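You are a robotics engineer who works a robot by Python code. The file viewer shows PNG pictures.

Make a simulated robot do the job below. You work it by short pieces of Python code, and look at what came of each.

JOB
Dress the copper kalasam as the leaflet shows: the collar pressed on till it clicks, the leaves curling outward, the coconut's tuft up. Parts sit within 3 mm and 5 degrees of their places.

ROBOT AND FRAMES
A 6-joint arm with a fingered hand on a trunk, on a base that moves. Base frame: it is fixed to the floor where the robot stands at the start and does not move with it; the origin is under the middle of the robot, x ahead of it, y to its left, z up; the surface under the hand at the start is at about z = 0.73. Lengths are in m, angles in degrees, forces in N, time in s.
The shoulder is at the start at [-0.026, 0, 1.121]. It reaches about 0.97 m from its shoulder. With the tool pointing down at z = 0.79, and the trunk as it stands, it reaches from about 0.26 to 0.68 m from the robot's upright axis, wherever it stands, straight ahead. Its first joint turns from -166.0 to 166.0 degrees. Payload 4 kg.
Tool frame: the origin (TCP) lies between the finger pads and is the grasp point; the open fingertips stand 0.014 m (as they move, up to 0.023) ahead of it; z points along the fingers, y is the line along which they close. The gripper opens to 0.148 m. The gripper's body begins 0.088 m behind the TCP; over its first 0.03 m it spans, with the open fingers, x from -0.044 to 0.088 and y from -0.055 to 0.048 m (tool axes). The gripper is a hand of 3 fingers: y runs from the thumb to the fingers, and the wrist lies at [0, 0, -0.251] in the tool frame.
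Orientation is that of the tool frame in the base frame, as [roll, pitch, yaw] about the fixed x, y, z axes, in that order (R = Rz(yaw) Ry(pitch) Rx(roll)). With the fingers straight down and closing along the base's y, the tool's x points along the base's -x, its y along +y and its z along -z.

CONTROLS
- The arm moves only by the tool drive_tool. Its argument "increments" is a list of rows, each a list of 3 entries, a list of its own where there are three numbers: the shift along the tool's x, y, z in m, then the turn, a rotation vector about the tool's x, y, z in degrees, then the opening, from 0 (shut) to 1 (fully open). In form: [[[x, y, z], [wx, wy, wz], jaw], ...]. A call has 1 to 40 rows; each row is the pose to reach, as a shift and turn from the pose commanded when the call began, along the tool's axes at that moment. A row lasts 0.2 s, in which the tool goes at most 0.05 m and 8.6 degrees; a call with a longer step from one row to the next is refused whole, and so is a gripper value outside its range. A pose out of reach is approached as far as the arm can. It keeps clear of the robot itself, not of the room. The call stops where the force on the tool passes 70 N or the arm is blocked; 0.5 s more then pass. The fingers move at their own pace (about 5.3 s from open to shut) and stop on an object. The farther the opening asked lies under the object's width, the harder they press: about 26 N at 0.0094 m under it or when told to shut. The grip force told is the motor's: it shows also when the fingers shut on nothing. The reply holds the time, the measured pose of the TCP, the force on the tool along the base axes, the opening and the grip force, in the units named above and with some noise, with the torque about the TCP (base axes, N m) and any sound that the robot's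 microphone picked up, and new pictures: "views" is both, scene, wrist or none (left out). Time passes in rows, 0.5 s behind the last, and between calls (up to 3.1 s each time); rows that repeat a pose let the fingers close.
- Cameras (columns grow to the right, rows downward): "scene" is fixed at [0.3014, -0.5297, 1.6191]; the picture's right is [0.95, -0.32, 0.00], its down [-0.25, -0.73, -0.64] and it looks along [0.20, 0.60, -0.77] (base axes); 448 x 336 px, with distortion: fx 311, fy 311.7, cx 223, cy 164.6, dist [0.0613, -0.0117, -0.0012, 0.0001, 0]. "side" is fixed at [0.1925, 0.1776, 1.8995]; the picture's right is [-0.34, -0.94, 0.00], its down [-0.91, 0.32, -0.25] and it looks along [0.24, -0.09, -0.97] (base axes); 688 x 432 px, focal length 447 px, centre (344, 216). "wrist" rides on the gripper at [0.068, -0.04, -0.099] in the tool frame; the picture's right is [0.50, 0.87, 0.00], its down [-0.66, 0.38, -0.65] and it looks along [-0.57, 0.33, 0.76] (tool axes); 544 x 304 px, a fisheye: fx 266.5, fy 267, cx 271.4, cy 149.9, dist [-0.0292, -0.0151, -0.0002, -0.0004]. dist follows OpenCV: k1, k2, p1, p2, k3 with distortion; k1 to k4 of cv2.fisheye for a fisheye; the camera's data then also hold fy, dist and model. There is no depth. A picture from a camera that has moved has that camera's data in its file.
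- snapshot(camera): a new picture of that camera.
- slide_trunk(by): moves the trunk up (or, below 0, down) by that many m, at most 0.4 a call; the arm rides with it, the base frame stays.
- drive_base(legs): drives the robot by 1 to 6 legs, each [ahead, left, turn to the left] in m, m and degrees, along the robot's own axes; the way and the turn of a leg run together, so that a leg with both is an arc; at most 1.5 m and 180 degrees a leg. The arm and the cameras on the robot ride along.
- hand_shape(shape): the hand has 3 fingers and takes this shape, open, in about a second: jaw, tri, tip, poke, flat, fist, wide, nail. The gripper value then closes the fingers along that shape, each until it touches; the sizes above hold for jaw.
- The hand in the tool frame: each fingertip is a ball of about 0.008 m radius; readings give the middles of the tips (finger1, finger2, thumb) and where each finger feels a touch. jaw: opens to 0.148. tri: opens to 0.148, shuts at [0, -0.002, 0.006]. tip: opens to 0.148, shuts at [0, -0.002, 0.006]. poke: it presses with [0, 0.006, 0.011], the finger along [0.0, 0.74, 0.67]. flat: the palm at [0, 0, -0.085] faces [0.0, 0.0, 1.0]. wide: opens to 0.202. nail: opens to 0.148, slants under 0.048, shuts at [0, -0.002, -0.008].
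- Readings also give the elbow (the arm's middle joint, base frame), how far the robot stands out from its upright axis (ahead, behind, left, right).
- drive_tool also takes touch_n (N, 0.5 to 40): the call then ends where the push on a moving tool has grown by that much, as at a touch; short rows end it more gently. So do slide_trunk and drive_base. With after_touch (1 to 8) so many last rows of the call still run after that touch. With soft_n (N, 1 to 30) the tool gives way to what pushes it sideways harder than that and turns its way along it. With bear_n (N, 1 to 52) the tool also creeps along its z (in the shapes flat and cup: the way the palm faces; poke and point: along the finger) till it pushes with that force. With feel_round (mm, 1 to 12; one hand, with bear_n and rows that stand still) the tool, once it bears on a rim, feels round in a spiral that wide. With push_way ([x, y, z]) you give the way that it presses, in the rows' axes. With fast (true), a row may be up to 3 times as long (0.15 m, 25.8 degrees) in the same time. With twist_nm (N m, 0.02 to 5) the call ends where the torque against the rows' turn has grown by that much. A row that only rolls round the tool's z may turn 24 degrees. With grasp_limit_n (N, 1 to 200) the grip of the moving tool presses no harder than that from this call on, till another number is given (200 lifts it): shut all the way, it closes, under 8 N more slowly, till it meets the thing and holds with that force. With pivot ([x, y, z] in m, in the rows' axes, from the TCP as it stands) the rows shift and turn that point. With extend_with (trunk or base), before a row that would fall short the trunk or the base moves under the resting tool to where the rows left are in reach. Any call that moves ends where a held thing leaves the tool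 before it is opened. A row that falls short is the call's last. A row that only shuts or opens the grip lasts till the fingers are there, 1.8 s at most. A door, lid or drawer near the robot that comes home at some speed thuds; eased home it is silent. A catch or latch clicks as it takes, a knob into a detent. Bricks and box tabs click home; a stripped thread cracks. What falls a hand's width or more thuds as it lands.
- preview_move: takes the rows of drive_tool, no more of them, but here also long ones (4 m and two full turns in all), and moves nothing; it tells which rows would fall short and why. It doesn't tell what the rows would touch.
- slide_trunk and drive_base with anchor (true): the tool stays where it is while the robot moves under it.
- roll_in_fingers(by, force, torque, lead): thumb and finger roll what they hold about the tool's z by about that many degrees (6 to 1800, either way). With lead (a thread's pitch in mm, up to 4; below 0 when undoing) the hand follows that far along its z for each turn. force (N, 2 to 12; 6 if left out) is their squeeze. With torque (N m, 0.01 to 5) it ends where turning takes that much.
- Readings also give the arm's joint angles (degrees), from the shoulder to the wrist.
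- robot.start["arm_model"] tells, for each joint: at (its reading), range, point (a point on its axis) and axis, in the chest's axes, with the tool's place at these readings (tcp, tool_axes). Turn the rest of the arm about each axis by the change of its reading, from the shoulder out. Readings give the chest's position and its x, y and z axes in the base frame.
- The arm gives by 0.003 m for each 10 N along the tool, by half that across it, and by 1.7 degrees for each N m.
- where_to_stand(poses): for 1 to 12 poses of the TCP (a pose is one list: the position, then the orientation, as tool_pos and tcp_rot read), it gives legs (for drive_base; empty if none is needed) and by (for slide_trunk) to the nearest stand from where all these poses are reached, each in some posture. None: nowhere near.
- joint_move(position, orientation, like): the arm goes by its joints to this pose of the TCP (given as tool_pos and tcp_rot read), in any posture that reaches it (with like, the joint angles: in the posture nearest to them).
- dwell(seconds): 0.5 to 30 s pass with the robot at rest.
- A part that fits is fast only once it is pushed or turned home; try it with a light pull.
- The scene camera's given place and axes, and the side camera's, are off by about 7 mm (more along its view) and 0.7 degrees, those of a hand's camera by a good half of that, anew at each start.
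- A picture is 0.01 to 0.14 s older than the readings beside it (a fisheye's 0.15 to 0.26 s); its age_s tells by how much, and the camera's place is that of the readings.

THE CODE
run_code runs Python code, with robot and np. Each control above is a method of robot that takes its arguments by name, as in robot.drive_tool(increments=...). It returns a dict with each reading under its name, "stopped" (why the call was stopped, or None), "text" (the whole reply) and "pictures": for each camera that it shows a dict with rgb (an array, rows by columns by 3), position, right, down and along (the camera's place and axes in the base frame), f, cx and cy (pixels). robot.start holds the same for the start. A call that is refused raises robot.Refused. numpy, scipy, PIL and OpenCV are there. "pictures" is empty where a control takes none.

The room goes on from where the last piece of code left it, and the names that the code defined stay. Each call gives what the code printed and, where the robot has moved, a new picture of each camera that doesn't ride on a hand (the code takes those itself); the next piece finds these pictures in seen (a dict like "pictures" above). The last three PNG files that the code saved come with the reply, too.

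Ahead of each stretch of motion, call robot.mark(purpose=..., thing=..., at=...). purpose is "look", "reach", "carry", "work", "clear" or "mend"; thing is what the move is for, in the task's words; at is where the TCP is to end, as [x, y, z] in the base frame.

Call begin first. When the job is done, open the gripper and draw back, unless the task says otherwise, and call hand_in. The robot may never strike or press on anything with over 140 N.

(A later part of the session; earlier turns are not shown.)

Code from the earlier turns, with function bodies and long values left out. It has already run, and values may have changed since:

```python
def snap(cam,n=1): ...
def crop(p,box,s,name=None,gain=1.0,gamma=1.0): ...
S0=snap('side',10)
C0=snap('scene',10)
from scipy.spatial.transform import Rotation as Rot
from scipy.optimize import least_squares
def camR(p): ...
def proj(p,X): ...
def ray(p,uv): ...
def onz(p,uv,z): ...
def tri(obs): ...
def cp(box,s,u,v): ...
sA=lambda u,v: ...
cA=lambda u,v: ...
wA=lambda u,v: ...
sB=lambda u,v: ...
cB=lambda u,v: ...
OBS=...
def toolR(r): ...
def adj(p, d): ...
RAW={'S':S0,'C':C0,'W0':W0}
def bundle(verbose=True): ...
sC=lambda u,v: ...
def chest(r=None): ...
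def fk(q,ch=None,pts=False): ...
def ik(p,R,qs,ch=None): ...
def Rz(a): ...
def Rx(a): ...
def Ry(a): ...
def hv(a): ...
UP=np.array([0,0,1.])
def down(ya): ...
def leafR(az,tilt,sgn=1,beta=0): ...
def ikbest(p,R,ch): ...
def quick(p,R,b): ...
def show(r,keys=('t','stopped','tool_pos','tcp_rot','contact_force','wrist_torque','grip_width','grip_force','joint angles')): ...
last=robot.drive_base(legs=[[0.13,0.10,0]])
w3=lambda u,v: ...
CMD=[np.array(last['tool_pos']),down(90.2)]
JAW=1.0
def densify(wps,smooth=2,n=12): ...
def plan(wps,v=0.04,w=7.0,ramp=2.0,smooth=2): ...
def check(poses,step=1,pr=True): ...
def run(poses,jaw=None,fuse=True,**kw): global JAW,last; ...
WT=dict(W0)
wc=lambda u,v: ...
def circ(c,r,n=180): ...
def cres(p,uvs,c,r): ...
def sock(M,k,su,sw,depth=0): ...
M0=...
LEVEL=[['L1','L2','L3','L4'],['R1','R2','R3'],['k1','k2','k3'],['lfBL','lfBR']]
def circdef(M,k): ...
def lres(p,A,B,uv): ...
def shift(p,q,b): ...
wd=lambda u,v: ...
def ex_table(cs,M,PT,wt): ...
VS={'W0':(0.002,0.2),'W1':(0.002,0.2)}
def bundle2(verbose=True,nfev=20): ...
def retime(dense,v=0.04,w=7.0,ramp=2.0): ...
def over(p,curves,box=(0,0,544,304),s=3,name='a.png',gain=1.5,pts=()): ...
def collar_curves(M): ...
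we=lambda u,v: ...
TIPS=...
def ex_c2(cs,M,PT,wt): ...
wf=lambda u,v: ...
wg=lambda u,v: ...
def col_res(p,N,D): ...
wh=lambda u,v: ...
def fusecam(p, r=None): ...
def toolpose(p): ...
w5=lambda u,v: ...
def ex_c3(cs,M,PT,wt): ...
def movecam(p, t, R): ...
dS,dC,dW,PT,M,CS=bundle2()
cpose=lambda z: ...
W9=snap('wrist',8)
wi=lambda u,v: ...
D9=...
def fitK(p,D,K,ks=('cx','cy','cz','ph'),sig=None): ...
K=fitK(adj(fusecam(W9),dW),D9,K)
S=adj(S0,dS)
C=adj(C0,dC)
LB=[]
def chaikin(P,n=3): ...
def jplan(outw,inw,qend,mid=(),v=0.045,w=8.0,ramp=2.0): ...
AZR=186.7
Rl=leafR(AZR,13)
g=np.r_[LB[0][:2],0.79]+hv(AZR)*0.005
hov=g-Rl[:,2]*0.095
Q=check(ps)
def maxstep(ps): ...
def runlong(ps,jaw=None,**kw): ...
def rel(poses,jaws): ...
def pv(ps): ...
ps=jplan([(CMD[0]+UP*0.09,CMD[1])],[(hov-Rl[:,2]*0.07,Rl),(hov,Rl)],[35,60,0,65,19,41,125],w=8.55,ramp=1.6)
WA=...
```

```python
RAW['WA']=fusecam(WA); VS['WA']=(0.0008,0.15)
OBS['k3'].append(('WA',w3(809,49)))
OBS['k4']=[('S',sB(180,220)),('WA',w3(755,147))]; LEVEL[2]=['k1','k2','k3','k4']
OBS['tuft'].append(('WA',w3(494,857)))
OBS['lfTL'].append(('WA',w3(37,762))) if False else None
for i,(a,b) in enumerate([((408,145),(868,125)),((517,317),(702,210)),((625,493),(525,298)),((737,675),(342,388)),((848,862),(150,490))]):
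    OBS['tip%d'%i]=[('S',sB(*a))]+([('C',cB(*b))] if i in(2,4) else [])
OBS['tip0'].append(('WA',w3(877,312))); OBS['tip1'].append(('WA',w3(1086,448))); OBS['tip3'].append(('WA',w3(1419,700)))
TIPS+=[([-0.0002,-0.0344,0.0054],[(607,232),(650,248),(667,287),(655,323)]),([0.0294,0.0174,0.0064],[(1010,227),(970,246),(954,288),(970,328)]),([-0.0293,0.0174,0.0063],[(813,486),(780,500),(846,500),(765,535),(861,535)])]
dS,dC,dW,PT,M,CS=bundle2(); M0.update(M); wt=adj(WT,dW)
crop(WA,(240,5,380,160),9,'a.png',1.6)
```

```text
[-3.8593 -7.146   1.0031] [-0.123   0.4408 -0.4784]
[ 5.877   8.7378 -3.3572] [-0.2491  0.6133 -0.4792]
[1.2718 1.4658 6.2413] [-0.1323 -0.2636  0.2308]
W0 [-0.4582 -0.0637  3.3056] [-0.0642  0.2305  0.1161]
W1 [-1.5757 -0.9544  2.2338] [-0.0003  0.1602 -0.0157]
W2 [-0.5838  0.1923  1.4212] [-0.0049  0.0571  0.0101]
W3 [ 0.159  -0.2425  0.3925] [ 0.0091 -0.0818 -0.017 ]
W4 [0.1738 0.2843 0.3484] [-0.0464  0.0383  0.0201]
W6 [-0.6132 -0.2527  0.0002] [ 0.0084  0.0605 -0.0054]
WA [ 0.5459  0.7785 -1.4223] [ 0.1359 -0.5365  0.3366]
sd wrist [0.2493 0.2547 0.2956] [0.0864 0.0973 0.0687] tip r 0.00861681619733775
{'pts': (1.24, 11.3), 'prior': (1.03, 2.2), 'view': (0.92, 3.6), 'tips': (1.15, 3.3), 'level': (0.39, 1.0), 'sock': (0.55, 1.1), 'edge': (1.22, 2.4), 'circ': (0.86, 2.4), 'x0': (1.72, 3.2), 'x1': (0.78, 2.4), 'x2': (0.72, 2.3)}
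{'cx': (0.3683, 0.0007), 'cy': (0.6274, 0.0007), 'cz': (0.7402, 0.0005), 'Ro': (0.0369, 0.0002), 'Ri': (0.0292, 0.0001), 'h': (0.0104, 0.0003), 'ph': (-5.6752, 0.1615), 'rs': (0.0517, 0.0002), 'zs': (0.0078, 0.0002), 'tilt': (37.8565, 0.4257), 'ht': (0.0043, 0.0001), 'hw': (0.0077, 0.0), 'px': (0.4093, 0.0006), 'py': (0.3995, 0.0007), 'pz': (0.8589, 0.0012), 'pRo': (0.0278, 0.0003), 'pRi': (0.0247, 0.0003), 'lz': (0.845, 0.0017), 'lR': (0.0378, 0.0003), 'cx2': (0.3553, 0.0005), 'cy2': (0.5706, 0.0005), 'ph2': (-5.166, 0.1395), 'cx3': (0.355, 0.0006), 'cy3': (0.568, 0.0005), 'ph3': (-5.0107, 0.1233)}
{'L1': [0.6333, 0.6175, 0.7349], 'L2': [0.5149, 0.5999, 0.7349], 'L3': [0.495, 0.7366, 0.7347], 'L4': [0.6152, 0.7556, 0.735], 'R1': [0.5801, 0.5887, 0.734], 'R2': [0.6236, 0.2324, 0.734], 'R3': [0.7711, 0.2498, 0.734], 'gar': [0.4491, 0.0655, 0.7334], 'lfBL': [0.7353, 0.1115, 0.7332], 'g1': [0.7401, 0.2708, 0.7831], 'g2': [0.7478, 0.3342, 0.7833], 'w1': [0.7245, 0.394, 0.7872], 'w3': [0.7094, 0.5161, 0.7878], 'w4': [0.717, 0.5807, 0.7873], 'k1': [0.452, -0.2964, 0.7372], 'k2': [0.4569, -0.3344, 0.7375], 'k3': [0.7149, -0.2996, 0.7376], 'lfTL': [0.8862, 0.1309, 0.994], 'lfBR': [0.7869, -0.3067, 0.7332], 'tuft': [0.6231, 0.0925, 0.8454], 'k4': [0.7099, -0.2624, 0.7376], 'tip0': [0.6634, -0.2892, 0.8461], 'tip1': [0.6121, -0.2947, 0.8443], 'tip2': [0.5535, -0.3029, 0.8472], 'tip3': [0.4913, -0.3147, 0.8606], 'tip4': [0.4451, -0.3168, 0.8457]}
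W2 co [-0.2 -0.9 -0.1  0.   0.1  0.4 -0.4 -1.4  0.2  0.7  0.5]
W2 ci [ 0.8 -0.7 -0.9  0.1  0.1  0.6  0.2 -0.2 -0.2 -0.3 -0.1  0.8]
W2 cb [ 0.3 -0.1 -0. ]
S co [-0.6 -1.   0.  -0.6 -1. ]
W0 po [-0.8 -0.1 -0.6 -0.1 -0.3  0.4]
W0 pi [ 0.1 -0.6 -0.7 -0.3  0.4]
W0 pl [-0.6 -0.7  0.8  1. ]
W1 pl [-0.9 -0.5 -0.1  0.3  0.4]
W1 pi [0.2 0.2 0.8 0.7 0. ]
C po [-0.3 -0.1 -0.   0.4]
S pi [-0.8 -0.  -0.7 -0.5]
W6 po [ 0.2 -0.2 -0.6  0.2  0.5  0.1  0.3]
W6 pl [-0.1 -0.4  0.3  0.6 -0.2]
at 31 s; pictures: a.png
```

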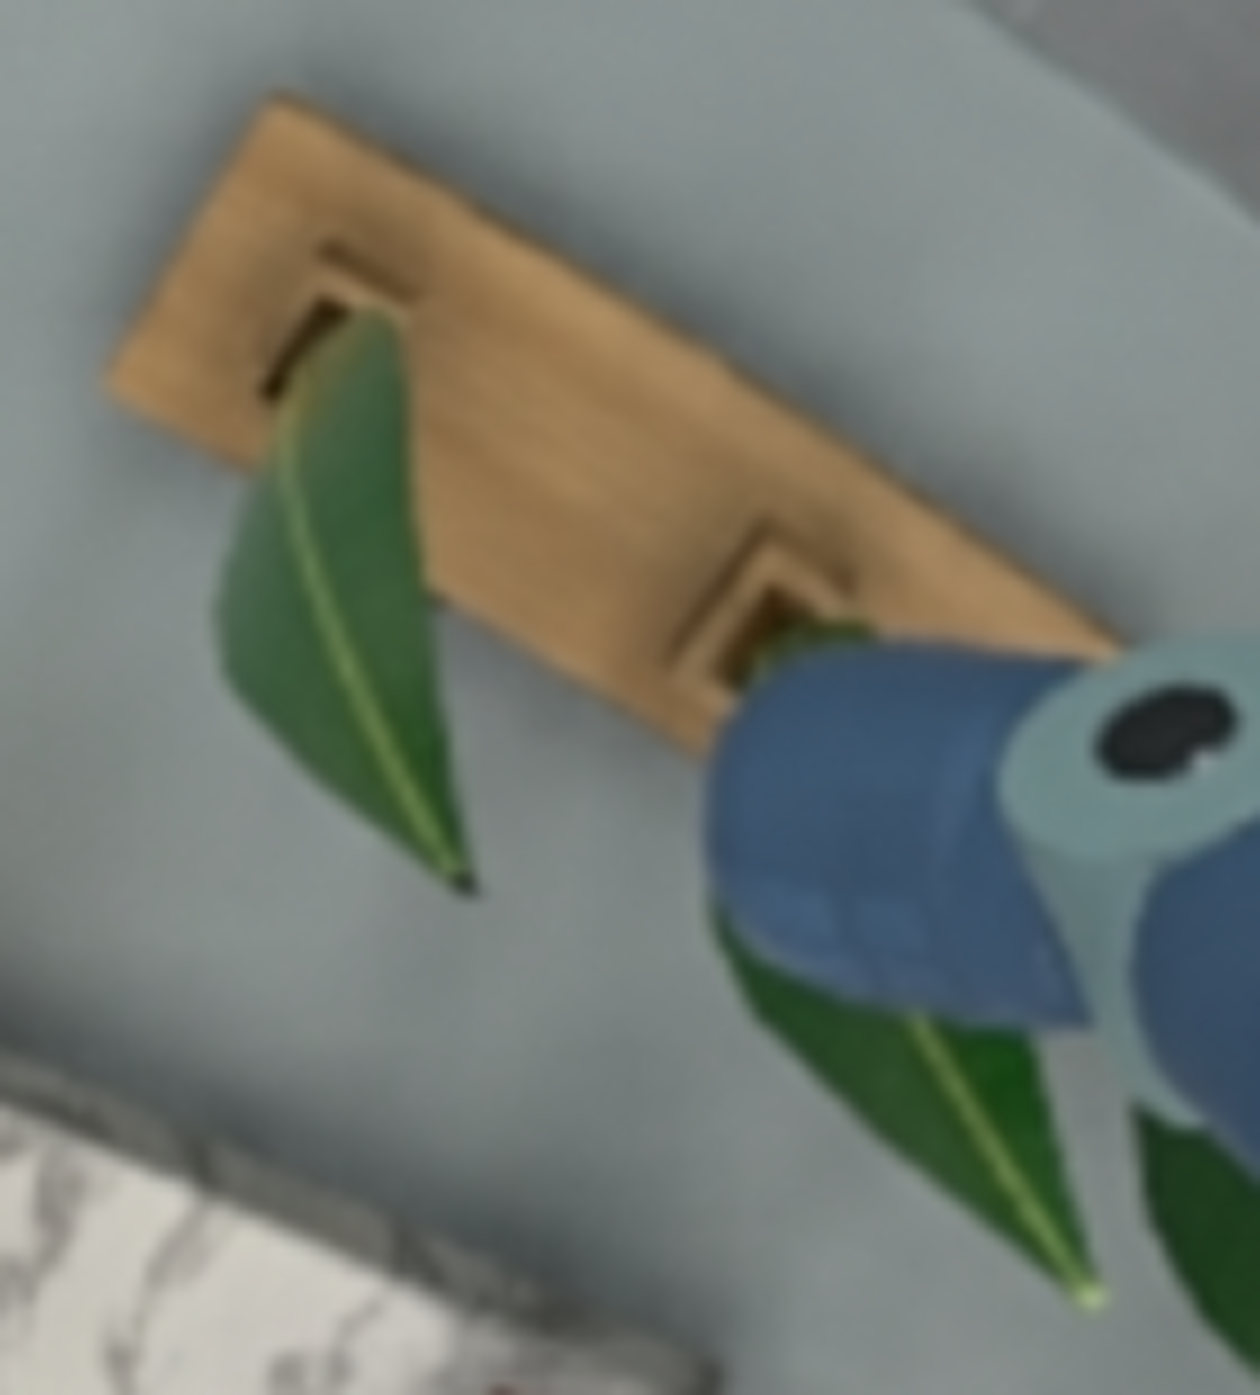

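```python
OBS['tip4'].append(OBS['tip3'].pop()); OBS.pop('tip3'); OBS.pop('tuft')
wj=lambda u,v:cp((240,5),9,u,v)
OBS['k3'][-1]=('WA',wj(272,99)); OBS['k4'][-1]=('WA',wj(98,385)); OBS['tip0'][-1]=('WA',wj(472,890)); OBS['tip1'][-1]=('WA',wj(1096,1303))
import io,contextlib
def quiet(f,n=12):
    b=io.StringIO()
    with contextlib.redirect_stdout(b): r=f()
    print('\n'.join(b.getvalue().split('\n')[:n])); return r
dS,dC,dW,PT,M,CS=quiet(bundle2); M0.update(M); wt=adj(WT,dW)
for n in ('k1','k2','k3','k4','tip0','tip1','tip2','tip4'): print(n,PT[n],[(c,np.round(proj(CS[c],PT[n])[0]-uv,1).tolist()) for c,uv in OBS[n]])
A=(PT['k3']+PT['k4'])/2; B=(PT['k1']+PT['k2'])/2; AZR=np.degrees(np.arctan2(*(B-A)[1::-1]))%360; RC=(A+B)/2; print(AZR,RC,np.linalg.norm(B-A))
cdir=hv(AZR); wdir=hv(AZR+90); p=CS['WA']
def onplane(p,uv,X,n): d=ray(p,uv); return p['position']+d*((X-p['position'])@n)/(d@n)
rk=lambda X:np.array([(X-RC)@cdir,(X-RC)@wdir,X[2]])
for n in ('tip0','tip1','tip2','tip4'): print(n,rk(PT[n]))
for uv in [(472,890),(430,842),(385,757),(345,668),(312,575),(293,505),(285,455),(290,405),(305,365)]:
    print(uv,rk(onplane(p,wj(*uv),RC,wdir)))
for uv in [(325,238),(415,297),(762,517),(855,580),(668,662)]: print('sock base',rk(onz(p,wj(*uv),PT['k3'][2])))
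for z in (0.741,0.743,0.745): print(z,[rk(onz(p,wj(*uv),z))[:2] for uv in [(322,262),(405,315),(325,293),(258,392),(772,543),(678,680),(778,580),(712,668)]])
```

```text
[-2.623  -1.4315 10.3445] [ 0.0433  0.2414 -0.3078]
[2.268  6.6961 0.24  ] [-0.3095  0.6746 -0.367 ]
[0.6941 1.4949 6.1972] [-0.1265 -0.024   0.2723]
W0 [0.2459 0.8423 1.4621] [-0.0419  0.116   0.1954]
W1 [-1.291  -0.6084  1.159 ] [0.0761 0.0373 0.0591]
W2 [ 0.0593 -0.0588  0.9595] [0.0151 0.0453 0.0284]
W3 [ 0.2316 -0.3545  0.2049] [ 0.02   -0.1098 -0.0089]
W4 [0.1801 0.3007 0.062 ] [-0.0268 -0.0092 -0.0012]
W6 [-0.6747 -0.1398 -0.046 ] [0.0155 0.0395 0.0149]
WA [0.4915 0.4743 0.4229] [-0.0402 -0.0157  0.0537]
sd wrist [0.25   0.258  0.2952] [0.0883 0.0979 0.0688] tip r 0.008606606754563827
{'pts': (0.54, 1.6), 'prior': (0.8, 1.7), 'view': (0.46, 1.1), 'tips': (1.15, 3.1), 'level': (0.2, 0.4), 'sock': (0.57, 1.2), 'edge': (1.21, 2.4), 'circ': (0.85, 2.3), 'x0': (0.59, 1.1), 'x1': (0.79, 2.4), 'x2': (0.72, 2.1)}
k1 [ 0.4506 -0.2915  0.7326] [('S', [0.2, 0.1]), ('C', [0.1, -0.2])]
k2 [ 0.4555 -0.3295  0.7326] [('S', [0.3, 0.2]), ('C', [0.2, -0.2])]
k3 [ 0.7135 -0.2988  0.7326] [('S', [-0.1, 0.1]), ('C', [0.1, -0.0]), ('WA', [0.0, 0.0])]
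k4 [ 0.7095 -0.2611  0.7326] [('S', [-0.2, -0.0]), ('WA', [0.1, -0.0])]
tip0 [ 0.6607 -0.2864  0.8395] [('S', [0.6, 0.4]), ('WA', [-0.2, -0.0])]
tip1 [ 0.6072 -0.2929  0.8398] [('S', [0.1, 0.0]), ('WA', [-0.0, 0.0])]
tip2 [ 0.5521 -0.2983  0.842 ] [('S', [-0.0, -0.0]), ('C', [-0.0, 0.0])]
tip4 [ 0.4443 -0.3119  0.8374] [('S', [-0.6, -0.4]), ('C', [-0.3, 0.6]), ('WA', [0.1, 0.1])]
186.73419849004392 [ 0.5823 -0.2952  0.7326] 0.2601944970776638
tip0 [-0.0789  0.0004  0.8395]
tip1 [-0.025   0.0006  0.8398]
tip2 [ 0.0303 -0.0005  0.842 ]
tip4 [0.1389 0.0004 0.8374]
(472, 890) [-0.0787  0.      0.8384]
(430, 842) [-0.0825  0.      0.8354]
(385, 757) [-0.0877 -0.      0.8269]
(345, 668) [-0.0932  0.      0.8162]
(312, 575) [-0.099  -0.      0.8025]
(293, 505) [-0.1036  0.      0.79  ]
(285, 455) [-0.1068  0.      0.7792]
(290, 405) [-0.1095  0.      0.7649]
(305, 365) [-0.1111 -0.      0.75  ]
sock base [-0.1174  0.0085  0.7326]
sock base [-0.1059  0.0081  0.7326]
sock base [-0.0623  0.0083  0.7326]
sock base [-0.0502  0.0084  0.7326]
sock base [-0.0613 -0.0115  0.7326]
0.741 [array([-0.1157,  0.0081]), array([-0.1056,  0.0078]), array([-0.1137,  0.0053]), array([-0.1143, -0.0078]), array([-0.0611,  0.0085]), array([-0.0606, -0.01  ]), array([-0.0583,  0.0055]), array([-0.0584, -0.0068])]
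0.743 [array([-0.1155,  0.0085]), array([-0.1055,  0.0082]), array([-0.1136,  0.0058]), array([-0.1141, -0.0072]), array([-0.0614,  0.0089]), array([-0.0609, -0.0094]), array([-0.0586,  0.006 ]), array([-0.0587, -0.0062])]
0.745 [array([-0.1154,  0.009 ]), array([-0.1054,  0.0087]), array([-0.1135,  0.0063]), array([-0.114 , -0.0066]), array([-0.0617,  0.0094]), array([-0.0612, -0.0088]), array([-0.059 ,  0.0065]), array([-0.0591, -0.0056])]
at 31 s; pictures: none, as the robot has not moved
```

```python
prof=np.array([(-0.0787,0.8384),(-0.0825,0.8354),(-0.0877,0.8269),(-0.0932,0.8162),(-0.099,0.8025),(-0.1036,0.79),(-0.1068,0.7792),(-0.1095,0.7649),(-0.1111,0.75)])
pf=np.polyfit(prof[1:,1],prof[1:,0],2); print(pf,np.polyval(pf,prof[:,1])-prof[:,0],[ (z,np.degrees(np.arctan(np.polyval(np.polyder(pf),z))).round(1)) for z in (.74,.75,.76,.77,.775,.78,.79,.8)])
from scipy.optimize import brentq
def onleaf(p,uv,off=0.0005):
    f=lambda z:rk(onz(p,uv,z))[0]-np.polyval(pf,z)-off
    zs=np.linspace(.86,.735,126); v=[f(z) for z in zs]
    return [rk(onz(p,uv,brentq(f,zs[i+1],zs[i]))).round(4) for i in range(125) if v[i]*v[i+1]<0]
for uv in [(400,845),(310,772),(230,690),(213,620),(225,550),(255,478),(280,410),(460,800),(440,680),(427,580),(415,480),(410,380),(398,325),(375,305),(345,320)]: print(uv,onleaf(p,wj(*uv)))
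crop(WA,(70,0,185,95),12,'a.png',1.3)
crop(WA,(0,85,75,215),10,'b.png',1.3)
```

```text
[ 3.2383 -4.8003  1.6675] [-0.002  -0.0001  0.0001  0.0001 -0.0002 -0.      0.0001 -0.     -0.    ] [(0.74, np.float64(-0.4)), (0.75, np.float64(3.3)), (0.76, np.float64(7.0)), (0.77, np.float64(10.6)), (0.775, np.float64(12.4)), (0.78, np.float64(14.1)), (0.79, np.float64(17.5)), (0.8, np.float64(20.9))]
(400, 845) [array([-0.0838, -0.0027,  0.8326])]
(310, 772) [array([-0.0912, -0.0075,  0.8191])]
(230, 690) [array([-0.0997, -0.0135,  0.7999])]
(213, 620) [array([-0.1043, -0.0145,  0.7861])]
(225, 550) [array([-0.1071, -0.0122,  0.7753])]
(255, 478) [array([-0.1085, -0.0071,  0.768 ])]
(280, 410) []
(460, 800) [array([-0.0824,  0.0036,  0.8349])]
(440, 680) [array([-0.0875,  0.0069,  0.8262])]
(427, 580) [array([-0.0917,  0.01  ,  0.818 ])]
(415, 480) [array([-0.0963,  0.0131,  0.8083])]
(410, 380) [array([-0.1008,  0.0167,  0.7968])]
(398, 325) [array([-0.1043,  0.0175,  0.7862])]
(375, 305) [array([-0.1073,  0.0151,  0.7742])]
(345, 320) [array([-0.1095,  0.0092,  0.7619]), array([-0.1108,  0.0026,  0.7357])]
at 31 s; pictures: a.png, b.png
```

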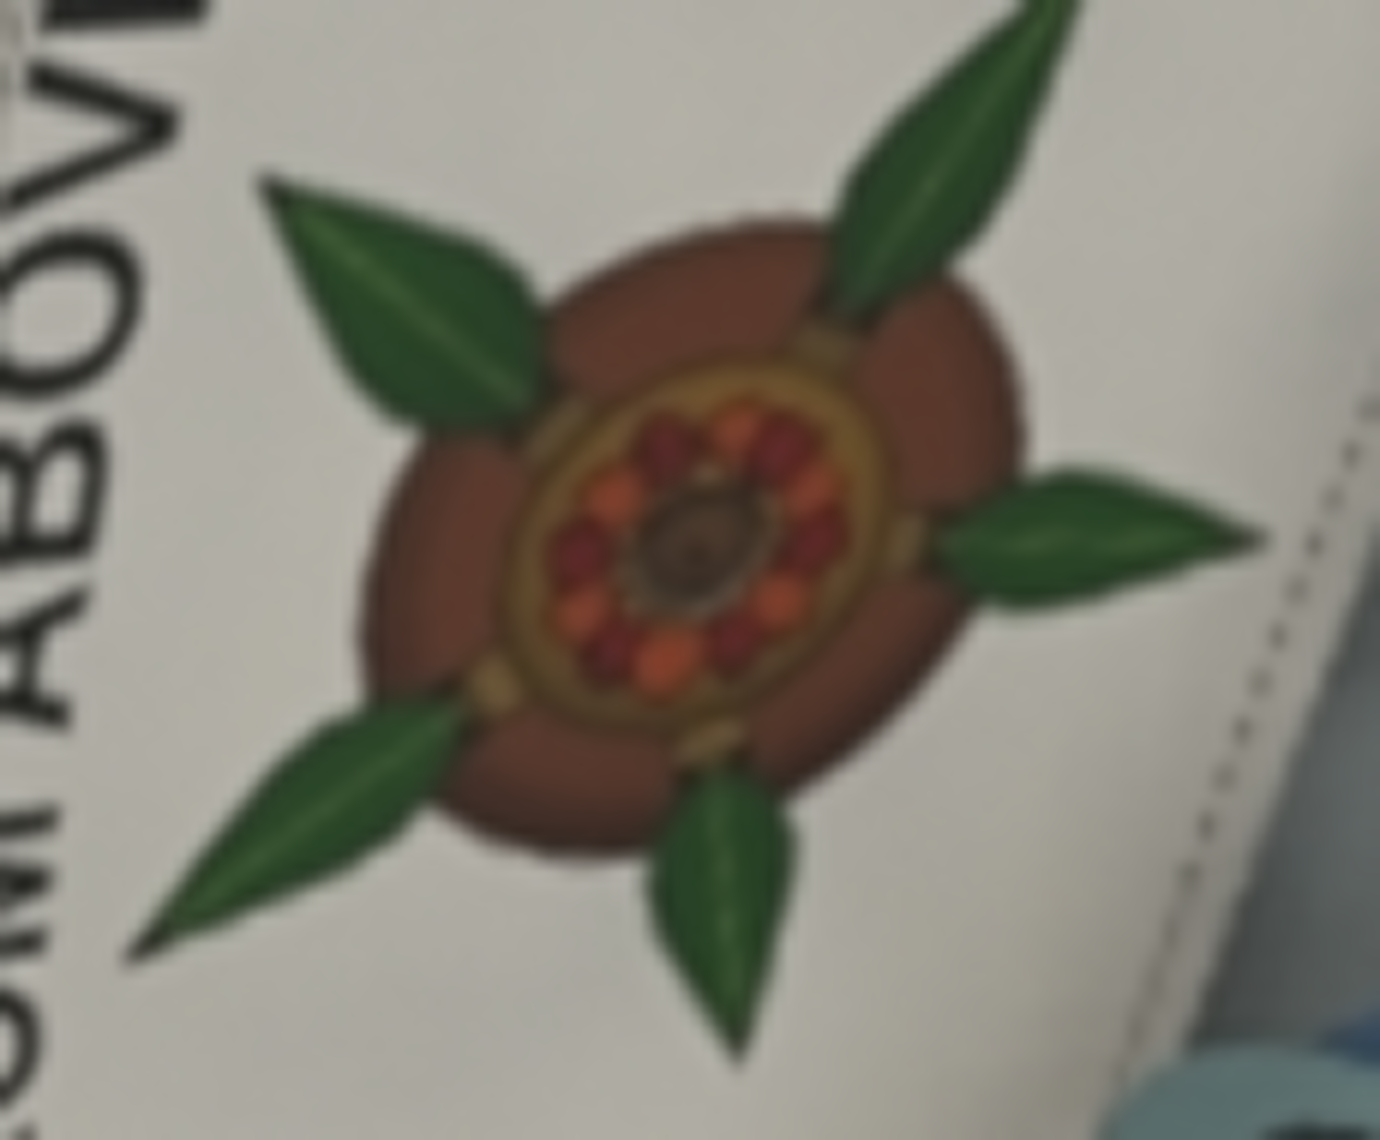

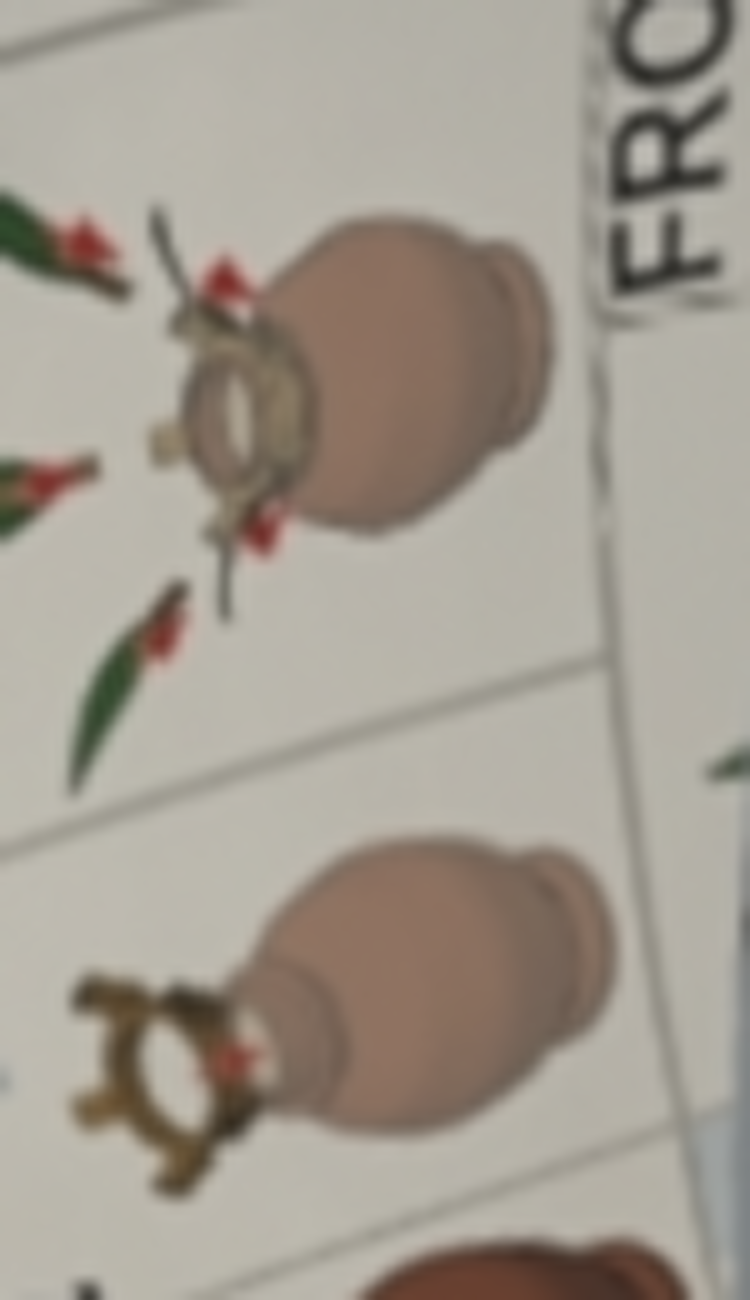

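```python
def sockframe(K,k):
    az=K['ph']+72*k; return sock(K,k,0,0),leafR(az,K['tilt'])   # z into the socket, y outward
# leaf frame: origin stem end, z down along stem, y curl direction
def grip_in_leaf(beta=0,h=0.0505,slope=15,off=0.0058):
    R=leafR(0,0).T@leafR(0,slope,1,beta); return np.array([0,off,-h])-R@np.array([0,-0.003,0.006]),R
for k in range(5):
    for beta in (-20,-10,0,10,20,30):
        gp_,gR=grip_in_leaf(beta); o,Rs=sockframe(K,k); out=[]
        for d in (0.016,-0.012):
            q,e,m=ikbest(o+Rs@(gp_+[0,0,d]),Rs@gR,chest()); out.append((q.round(0).tolist(),round(e,1),round(m)))
        print(k,beta,out)
```

```text
0 -20 [([-42.0, 78.0, 0.0, 27.0, -8.0, 124.0, 12.0], np.float64(0.0), -9), ([-42.0, 84.0, 0.0, 12.0, -9.0, 133.0, 10.0], np.float64(6.4), -18)]
0 -10 [([-38.0, 75.0, 0.0, 33.0, 1.0, 119.0, 14.0], np.float64(0.0), -4), ([-38.0, 83.0, 0.0, 12.0, 0.0, 132.0, 14.0], np.float64(1.4), -17)]
0 0 [([-35.0, 71.0, 0.0, 40.0, 8.0, 114.0, 15.0], np.float64(0.0), 1), ([-35.0, 75.0, 0.0, 28.0, 9.0, 122.0, 16.0], np.float64(0.0), -7)]
0 10 [([-31.0, 68.0, 0.0, 47.0, 16.0, 108.0, 14.0], np.float64(0.0), 7), ([-31.0, 70.0, 0.0, 38.0, 17.0, 115.0, 16.0], np.float64(0.0), 0)]
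0 20 [([-28.0, 65.0, 0.0, 54.0, 23.0, 103.0, 13.0], np.float64(0.0), 12), ([-28.0, 66.0, 0.0, 47.0, 24.0, 108.0, 15.0], np.float64(0.0), 7)]
0 30 [([-24.0, 63.0, 0.0, 61.0, 31.0, 98.0, 10.0], np.float64(0.0), 17), ([-24.0, 63.0, 0.0, 55.0, 31.0, 103.0, 12.0], np.float64(0.0), 12)]
1 -20 [([-69.0, 58.0, 0.0, 79.0, -43.0, 89.0, -11.0], np.float64(0.0), 26), ([-70.0, 58.0, 0.0, 75.0, -43.0, 92.0, -13.0], np.float64(0.0), 23)]
1 -10 [([-66.0, 60.0, 0.0, 71.0, -36.0, 94.0, -16.0], np.float64(0.0), 21), ([-67.0, 60.0, 0.0, 67.0, -36.0, 98.0, -17.0], np.float64(0.0), 17)]
1 0 [([-63.0, 63.0, 0.0, 63.0, -29.0, 100.0, -19.0], np.float64(0.0), 15), ([-64.0, 64.0, 0.0, 58.0, -29.0, 104.0, -21.0], np.float64(0.0), 11)]
1 10 [([-60.0, 67.0, 0.0, 55.0, -22.0, 107.0, -22.0], np.float64(0.0), 8), ([-61.0, 68.0, 0.0, 49.0, -22.0, 111.0, -23.0], np.float64(0.0), 4)]
1 20 [([-56.0, 71.0, 0.0, 46.0, -16.0, 114.0, -23.0], np.float64(0.0), 1), ([-57.0, 73.0, 0.0, 39.0, -16.0, 119.0, -24.0], np.float64(0.0), -4)]
1 30 [([-53.0, 76.0, 0.0, 36.0, -9.0, 121.0, -23.0], np.float64(0.0), -6), ([-54.0, 79.0, 0.0, 27.0, -9.0, 128.0, -23.0], np.float64(0.0), -13)]
2 -20 [([-83.0, 40.0, 0.0, 144.0, -108.0, 64.0, 18.0], np.float64(0.0), 3), ([-87.0, 36.0, 0.0, 144.0, -102.0, 63.0, 14.0], np.float64(0.0), 3)]
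2 -10 [([-84.0, 40.0, 0.0, 137.0, -92.0, 61.0, 4.0], np.float64(0.0), 10), ([-87.0, 36.0, 0.0, 137.0, -87.0, 61.0, 0.0], np.float64(0.0), 10)]
2 0 [([-83.0, 41.0, 0.0, 129.0, -78.0, 62.0, -9.0], np.float64(0.0), 18), ([-86.0, 38.0, 0.0, 129.0, -73.0, 63.0, -12.0], np.float64(0.0), 18)]
2 10 [([-82.0, 43.0, 0.0, 121.0, -66.0, 66.0, -20.0], np.float64(0.0), 26), ([-85.0, 41.0, 0.0, 121.0, -62.0, 68.0, -22.0], np.float64(0.0), 26)]
2 20 [([-80.0, 47.0, 0.0, 112.0, -56.0, 72.0, -29.0], np.float64(0.0), 35), ([-83.0, 44.0, 0.0, 113.0, -53.0, 74.0, -30.0], np.float64(0.0), 34)]
2 30 [([-78.0, 51.0, 0.0, 104.0, -48.0, 80.0, -35.0], np.float64(0.0), 35), ([-80.0, 48.0, 0.0, 104.0, -46.0, 82.0, -36.0], np.float64(0.0), 33)]
3 -20 [([-5.0, 34.0, 0.0, 152.0, -69.0, -59.0, 179.0], np.float64(0.0), -7), ([-2.0, 29.0, 0.0, 154.0, -73.0, -58.0, -178.0], np.float64(0.0), -7)]
3 -10 [([-10.0, 34.0, 0.0, 158.0, -49.0, -64.0, 168.0], np.float64(0.0), -11), ([-7.0, 28.0, 0.0, 161.0, -53.0, -62.0, 170.0], np.float64(0.0), -14)]
3 0 [([-20.0, 36.0, 0.0, 163.0, -29.0, -74.0, 161.0], np.float64(0.0), -16), ([-16.0, 30.0, 0.0, 167.0, -32.0, -71.0, 162.0], np.float64(0.0), -20)]
3 10 [([-34.0, 40.0, 0.0, 166.0, -7.0, -85.0, 163.0], np.float64(0.0), -19), ([-31.0, 35.0, 0.0, 170.0, -9.0, -84.0, 162.0], np.float64(0.0), -23)]
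3 20 [([-50.0, 44.0, 0.0, 165.0, 17.0, -90.0, 170.0], np.float64(0.0), -18), ([-50.0, 40.0, 0.0, 169.0, -163.0, 90.0, -10.0], np.float64(0.0), -22)]
3 30 [([-64.0, 46.0, 0.0, 162.0, -141.0, 87.0, -5.0], np.float64(0.0), -15), ([-66.0, 42.0, 0.0, 166.0, -139.0, 87.0, -4.0], np.float64(0.0), -19)]
4 -20 [([-15.0, 50.0, 0.0, 88.0, 31.0, 83.0, 38.0], np.float64(0.0), 32), ([-13.0, 48.0, 0.0, 87.0, 30.0, 86.0, 39.0], np.float64(0.0), 29)]
4 -10 [([-12.0, 45.0, 0.0, 96.0, 38.0, 75.0, 32.0], np.float64(0.0), 40), ([-10.0, 43.0, 0.0, 95.0, 37.0, 78.0, 33.0], np.float64(0.0), 37)]
4 0 [([-9.0, 42.0, 0.0, 105.0, 47.0, 67.0, 24.0], np.float64(0.0), 42), ([-7.0, 40.0, 0.0, 104.0, 45.0, 71.0, 26.0], np.float64(0.0), 43)]
4 10 [([-7.0, 39.0, 0.0, 113.0, -122.0, -62.0, -166.0], np.float64(0.0), 6), ([-5.0, 37.0, 0.0, 112.0, 55.0, 64.0, 17.0], np.float64(0.0), 35)]
4 20 [([-4.0, 37.0, 0.0, 121.0, -109.0, -58.0, -178.0], np.float64(0.0), -6), ([-3.0, 35.0, 0.0, 120.0, -113.0, -61.0, -175.0], np.float64(0.0), -3)]
4 30 [([-3.0, 37.0, 0.0, 128.0, -95.0, -58.0, 167.0], np.float64(0.0), 5), ([-1.0, 34.0, 0.0, 127.0, -99.0, -59.0, 172.0], np.float64(0.0), 0)]
at 31 s; pictures: none, as the robot has not moved
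```

```python
def rackgrip(i,beta=0,dc=0,dw=0,z=0.783):
    R=leafR(AZR,15,1,beta); X=np.r_[RC[:2],z]+cdir*(np.polyval(pf,z)+0.001+0.055*i+dc)+wdir*dw
    return X-R@np.array([0,-0.003,0.006]),R
g,Rl=rackgrip(0)
robot.mark(purpose='reach',thing='leaf',at=g.tolist())
pm=toolpose(RAW['WA']); print(CMD[0],pm[0]); CMD[:]=[pm[0],pm[1]]
ps=plan([(g-Rl[:,2]*0.05,Rl),(g,Rl)],v=0.02)
run(ps,[0.35]*3+[0.25]*(len(ps)-3))
WB=snap('wrist',8); WB['r']=last
def leafcurves(i,dc=0):
    zs=np.array([.762,.768,.775,.786,.798,.808,.819,.83,.838]); ws=np.array([.007,.0095,.0137,.016,.015,.012,.0088,.0045,0])
    mid=np.array([np.r_[RC[:2],z]+cdir*(np.polyval(pf,z)+0.055*i+dc) for z in zs])
    return [mid,mid+ws[:,None]*wdir+cdir*.001,mid-ws[:,None]*wdir+cdir*.001]
over(adj(fusecam(WB),dW),leafcurves(0)+leafcurves(1),(150,0,450,304),4,pts=[PT['k3'],PT['k4']])
crop(WB,(210,50,350,200),9,'b.png',1.7)
```

```text
[ 0.6679 -0.2857  0.8825] [ 0.6661 -0.2871  0.8827]
t 32.9 stop None pos [ 0.6829 -0.2827  0.7856] err mm [ 1.1  0.8 -2.4] deg [ 0.12 -0.19 -0.13] F [0.3, 0.1, 0.3] T [-0.01, 0.02, -0.02] w 0.0366 gf 0.1
    fingertips: [[0.0227, 0.013, 0.0045], [-0.022, 0.0128, 0.0062], [-0.0002, -0.0263, 0.006]]
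    joint angles: [37.0, 61.3, 0.0, 63.8, 23.7, 39.8, 120.1]
    joints allow a turn about the tool's z of: [50.0, -290.0]
at 33 s; pictures: scene, side, a.png, b.png
```

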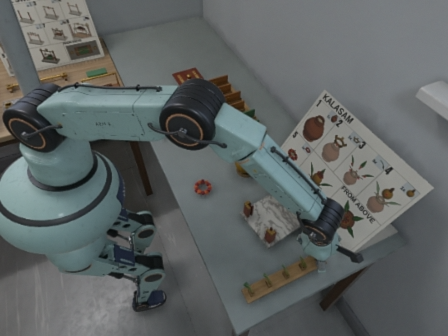

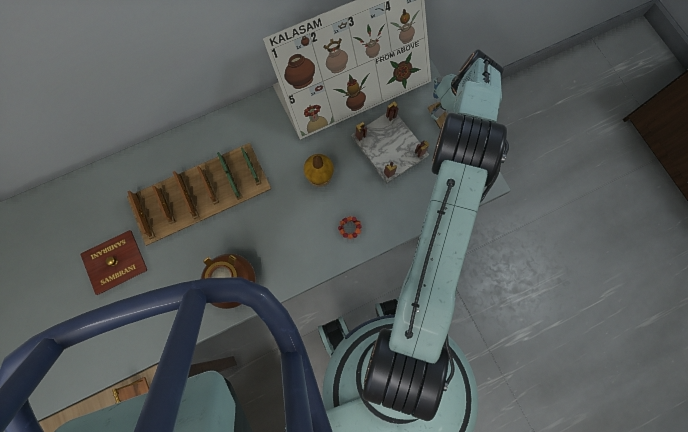

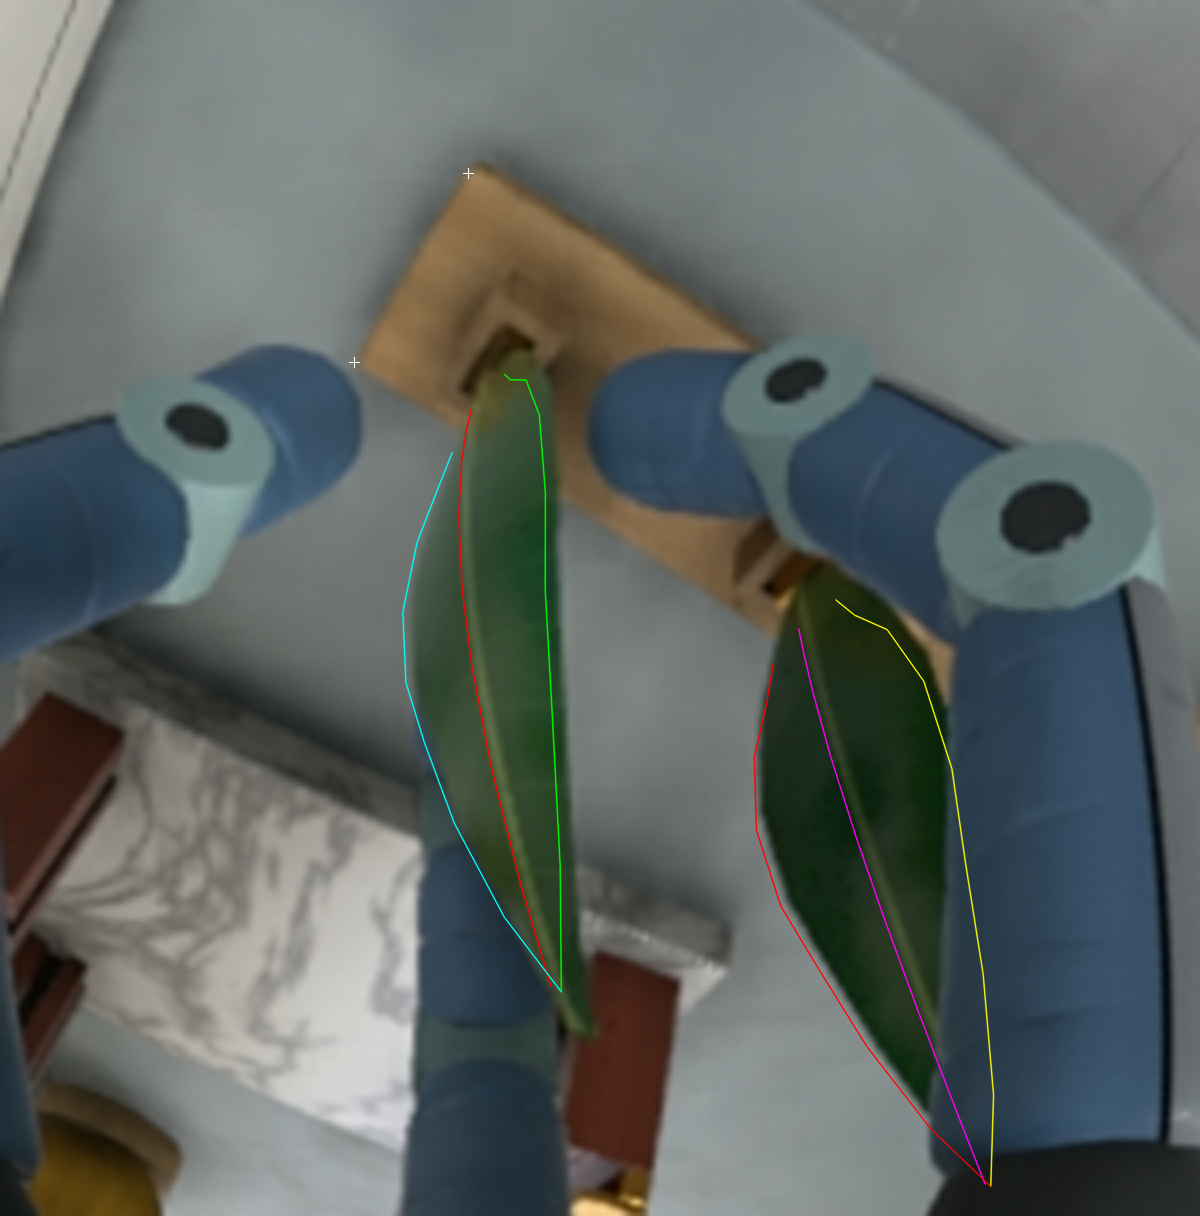

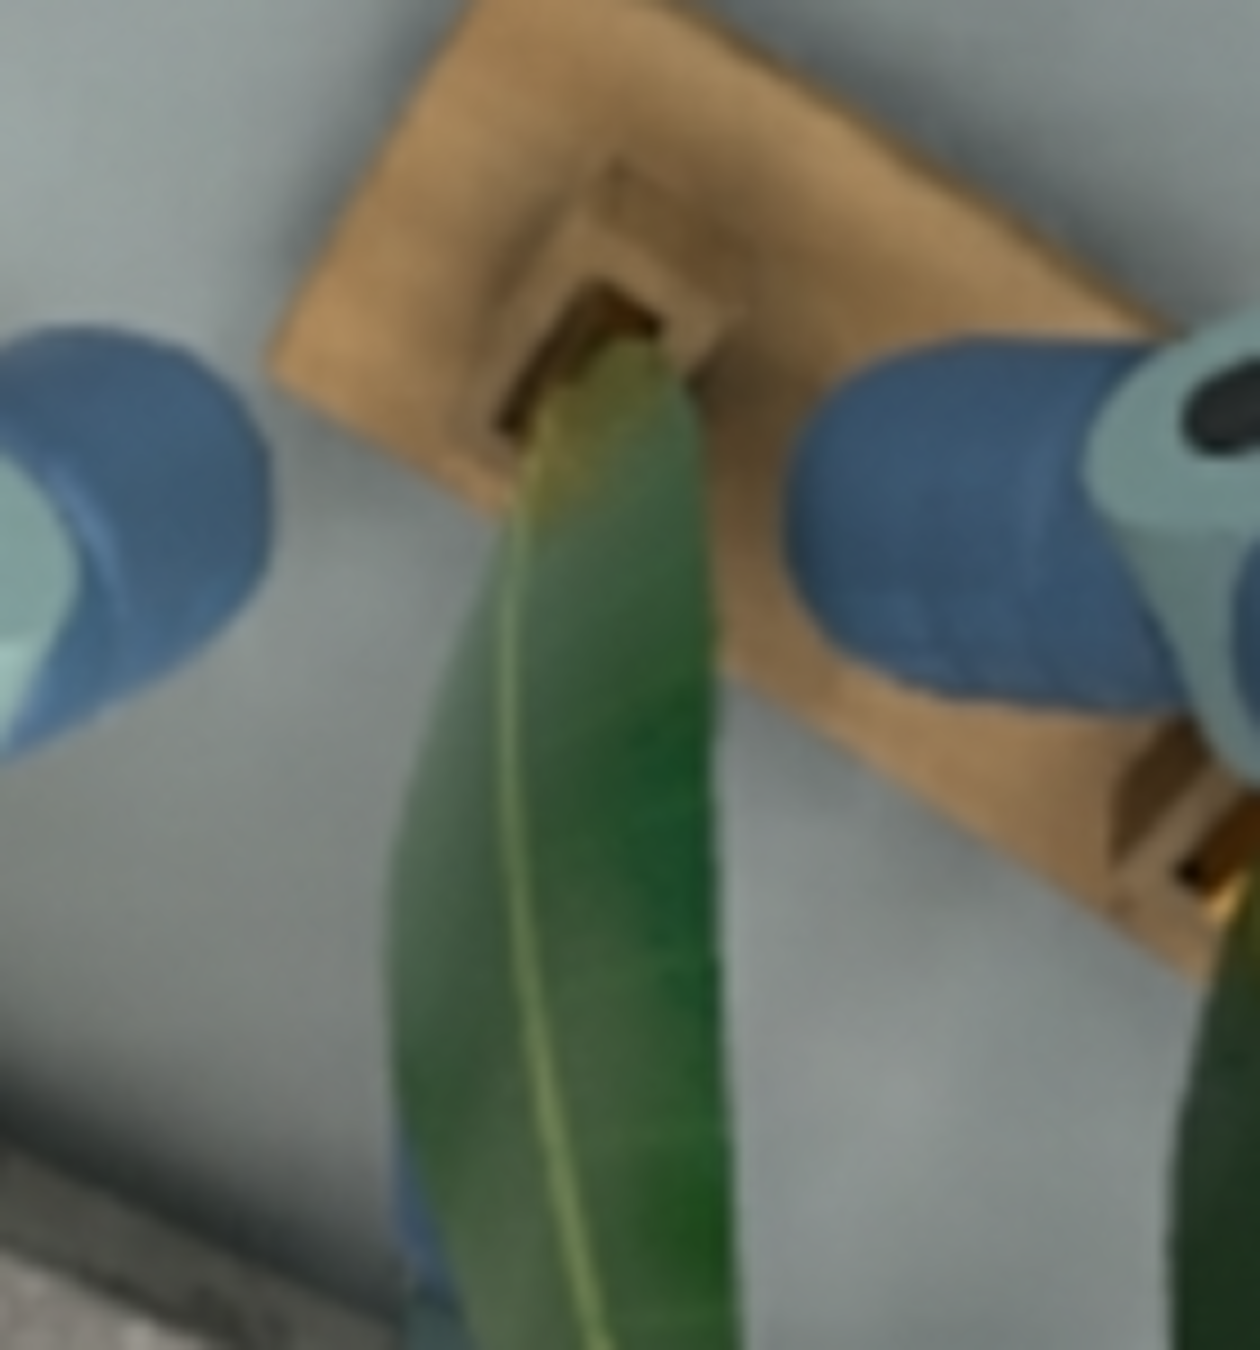

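```python
wk=lambda u,v:cp((150,0),4,u,v); wl=lambda u,v:cp((210,50),9,u,v)
pA=CS['WA']; pB=adj(fusecam(WB),dW)
print('tip',tri([(pA,wj(472,890)),(pB,wk(586,1034))]),rk(tri([(pA,wj(472,890)),(pB,wk(586,1034))])[0]))
for a,b in [(wj(272,99),wk(477,168)),(wj(98,385),wl(260,373))]:
    X,e=tri([(pA,a),(pB,b)]); print(rk(X),e, rk(onz(pB,b,0.7333)),rk(onz(pA,a,0.7333)))
for uv in [wk(570,1018),wk(545,935),wl(600,1340),wl(548,1100),wl(520,900),wl(508,700),wl(515,550),wl(535,440)]: X=rk(onplane(pB,uv,RC,wdir)); print(X,(X[0]-np.polyval(pf,X[2])).round(4))
for uv in [wl(*q) for q in [(470,1340),(415,1130),(385,930),(410,770),(470,600),(500,530),(742,1340),(725,1000),(716,700),(705,480),(685,390),(655,345)]]: print(onleaf(pB,uv,0.0015))
pm=toolpose(fusecam(WB)); print(rk(pm[0]),rk(g),rk(CMD[0]))
```

```text
tip (array([ 0.6608, -0.2883,  0.8428]), [array([ 0.97, -0.01]), array([-1.85, -0.05])]) [-0.0788  0.0023  0.8428]
[-0.1312  0.0163  0.7182] [array([0.46, 0.19]), array([-0.7, -0.3])] [-0.129   0.0206  0.7333] [-0.1298  0.0191  0.7333]
[-0.1298 -0.0183  0.7347] [array([0.26, 0.12]), array([-0.39, -0.19])] [-0.1297 -0.019   0.7333] [-0.1303 -0.0188  0.7333]
[-0.0787  0.      0.84  ] 0.0011
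[-0.0826 -0.      0.8335] 0.0012
[-0.0895  0.      0.8212] 0.0011
[-0.0949  0.      0.8101] 0.001
[-0.0996 -0.      0.7987] 0.0011
[-0.1043 -0.      0.7844] 0.001
[-0.1079 -0.      0.7705] 0.0007
[-0.1102  0.      0.7573] 0.0003
[array([-0.092 , -0.0095,  0.8154])]
[array([-0.0976, -0.0119,  0.8028])]
[array([-0.103 , -0.0146,  0.7872])]
[array([-0.1061, -0.0131,  0.7753])]
[array([-0.1083, -0.0084,  0.7633])]
[array([-0.109 , -0.0063,  0.7577])]
[array([-0.0868,  0.0076,  0.8255])]
[array([-0.0928,  0.0119,  0.8138])]
[array([-0.0982,  0.0157,  0.8011])]
[array([-0.1028,  0.0178,  0.7877])]
[array([-0.1055,  0.017 ,  0.778 ])]
[array([-0.1077,  0.0137,  0.7673])]
[-0.1011 -0.0005  0.7871] [-0.1002 -0.      0.788 ] [-0.1007 -0.0003  0.7871]
at 33 s; pictures: none, as the robot has not moved
```

```python
tgt=(CMD[0]+cdir*0.001+wdir*0.0012,CMD[1].copy())
run([tgt]*2,0.0,grasp_limit_n=10)
WC=snap('wrist',8); WC['r']=last
over(adj(fusecam(WC),dW),leafcurves(0,.001),(150,0,450,304),4,pts=[PT['k3'],PT['k4']])
```

```text
t 33.8 stop None pos [ 0.6829 -0.2836  0.7877] err mm [1.5 0.9 0.6] deg [ 0.07 -0.11 -0.08] F [0.5, -0.2, 0.2] T [0.01, -0.02, 0.03] w 0.0181 gf 0.1
    fingertips: [[0.016, 0.0101, 0.0053], [-0.0152, 0.009, 0.0056], [0.0001, -0.0159, 0.0067]]
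    joint angles: [37.1, 61.3, 0.0, 63.8, 23.8, 39.8, 120.0]
    joints allow a turn about the tool's z of: [50.0, -290.0]
at 34 s; pictures: scene, side, a.png
```

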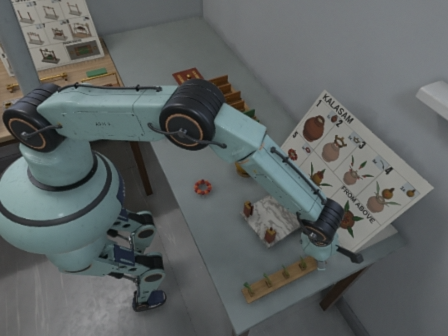

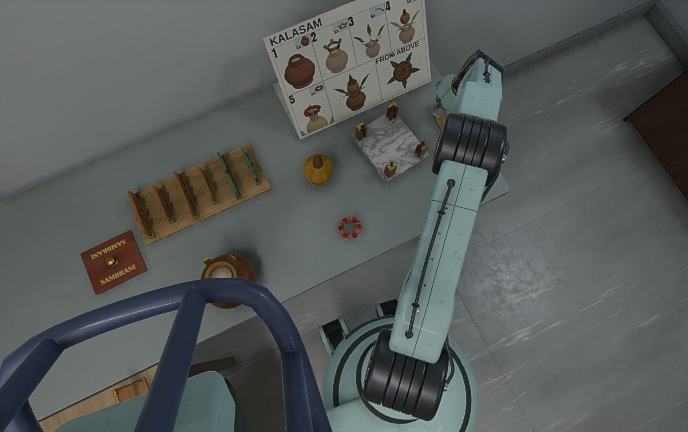

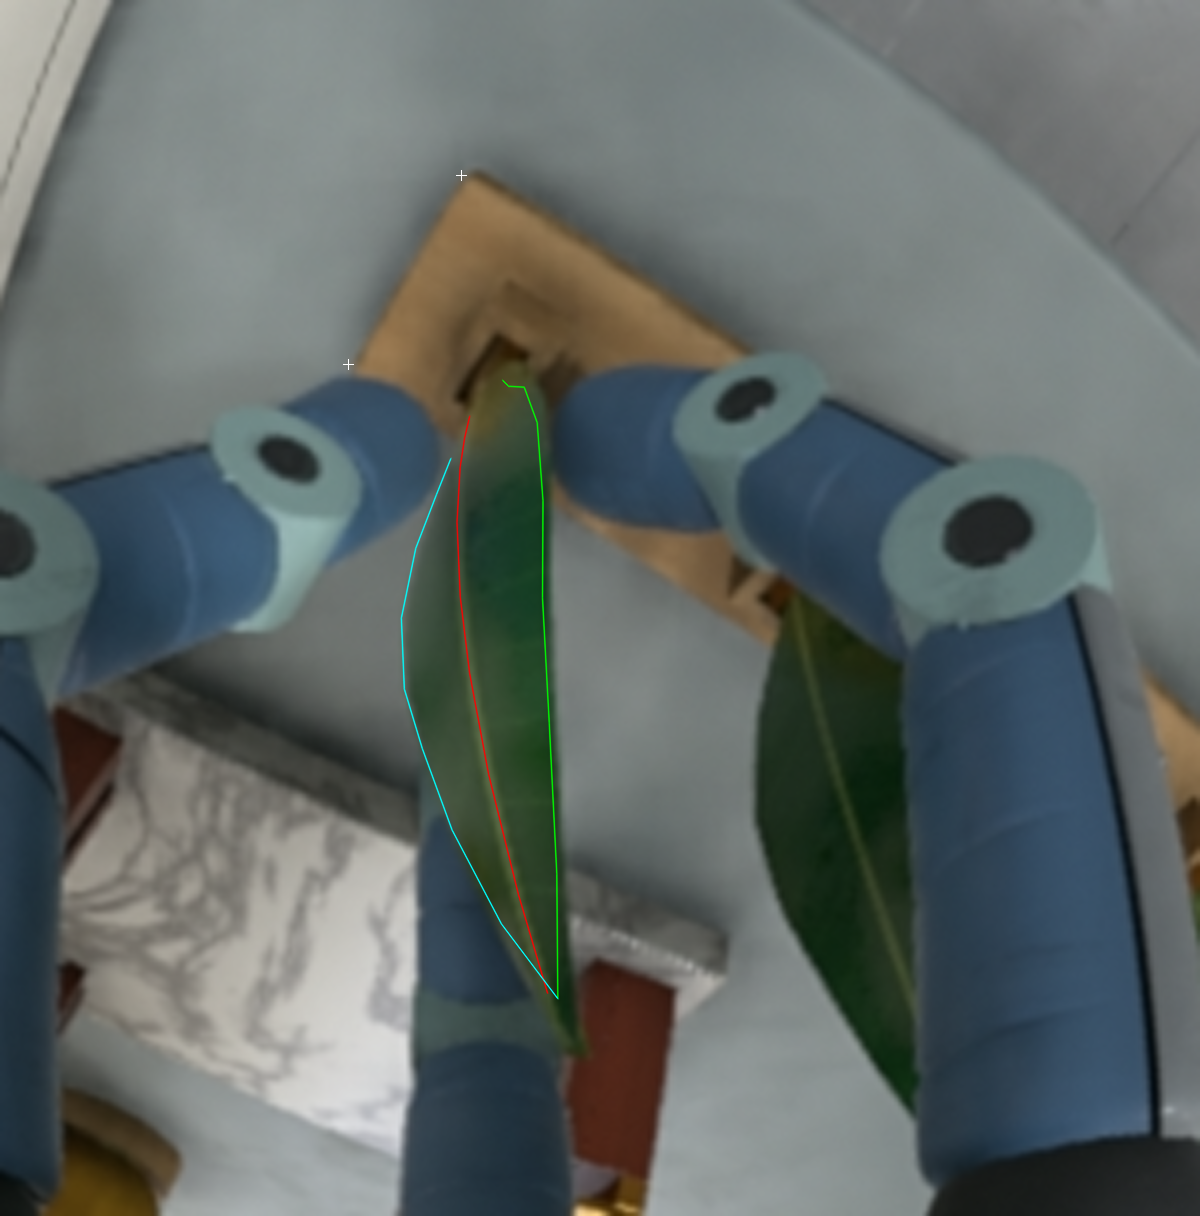

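```python
run([tuple(CMD)],0.0,grasp_limit_n=10)
WC=snap('wrist',8); WC['r']=last
over(adj(fusecam(WC),dW),leafcurves(0,.001),(150,0,450,304),4,pts=[PT['k3'],PT['k4']])
```

```text
t 34.7 stop None pos [ 0.6833 -0.2835  0.7874] err mm [1.3 0.6 0.1] deg [ 0.04 -0.07 -0.05] F [0.8, 0.8, -0.1] T [0.02, 0.0, -0.03] w 0.003 gf 9.8
    mean force: [0.41, 0.16, 0.33]
    fingertips: [[0.0072, 0.0064, 0.0038], [-0.0064, 0.0059, 0.0045], [0.0, -0.0087, 0.0067]]
    touch: [[0.0053, 0.0009, 0.0037], [-0.0051, 0.0015, 0.0051], [0.0004, -0.0033, 0.0058]]
    joint angles: [37.1, 61.4, 0.0, 63.7, 23.8, 39.8, 120.0]
    joints allow a turn about the tool's z of: [50.0, -290.0]
at 35 s; pictures: scene, side, a.png
```

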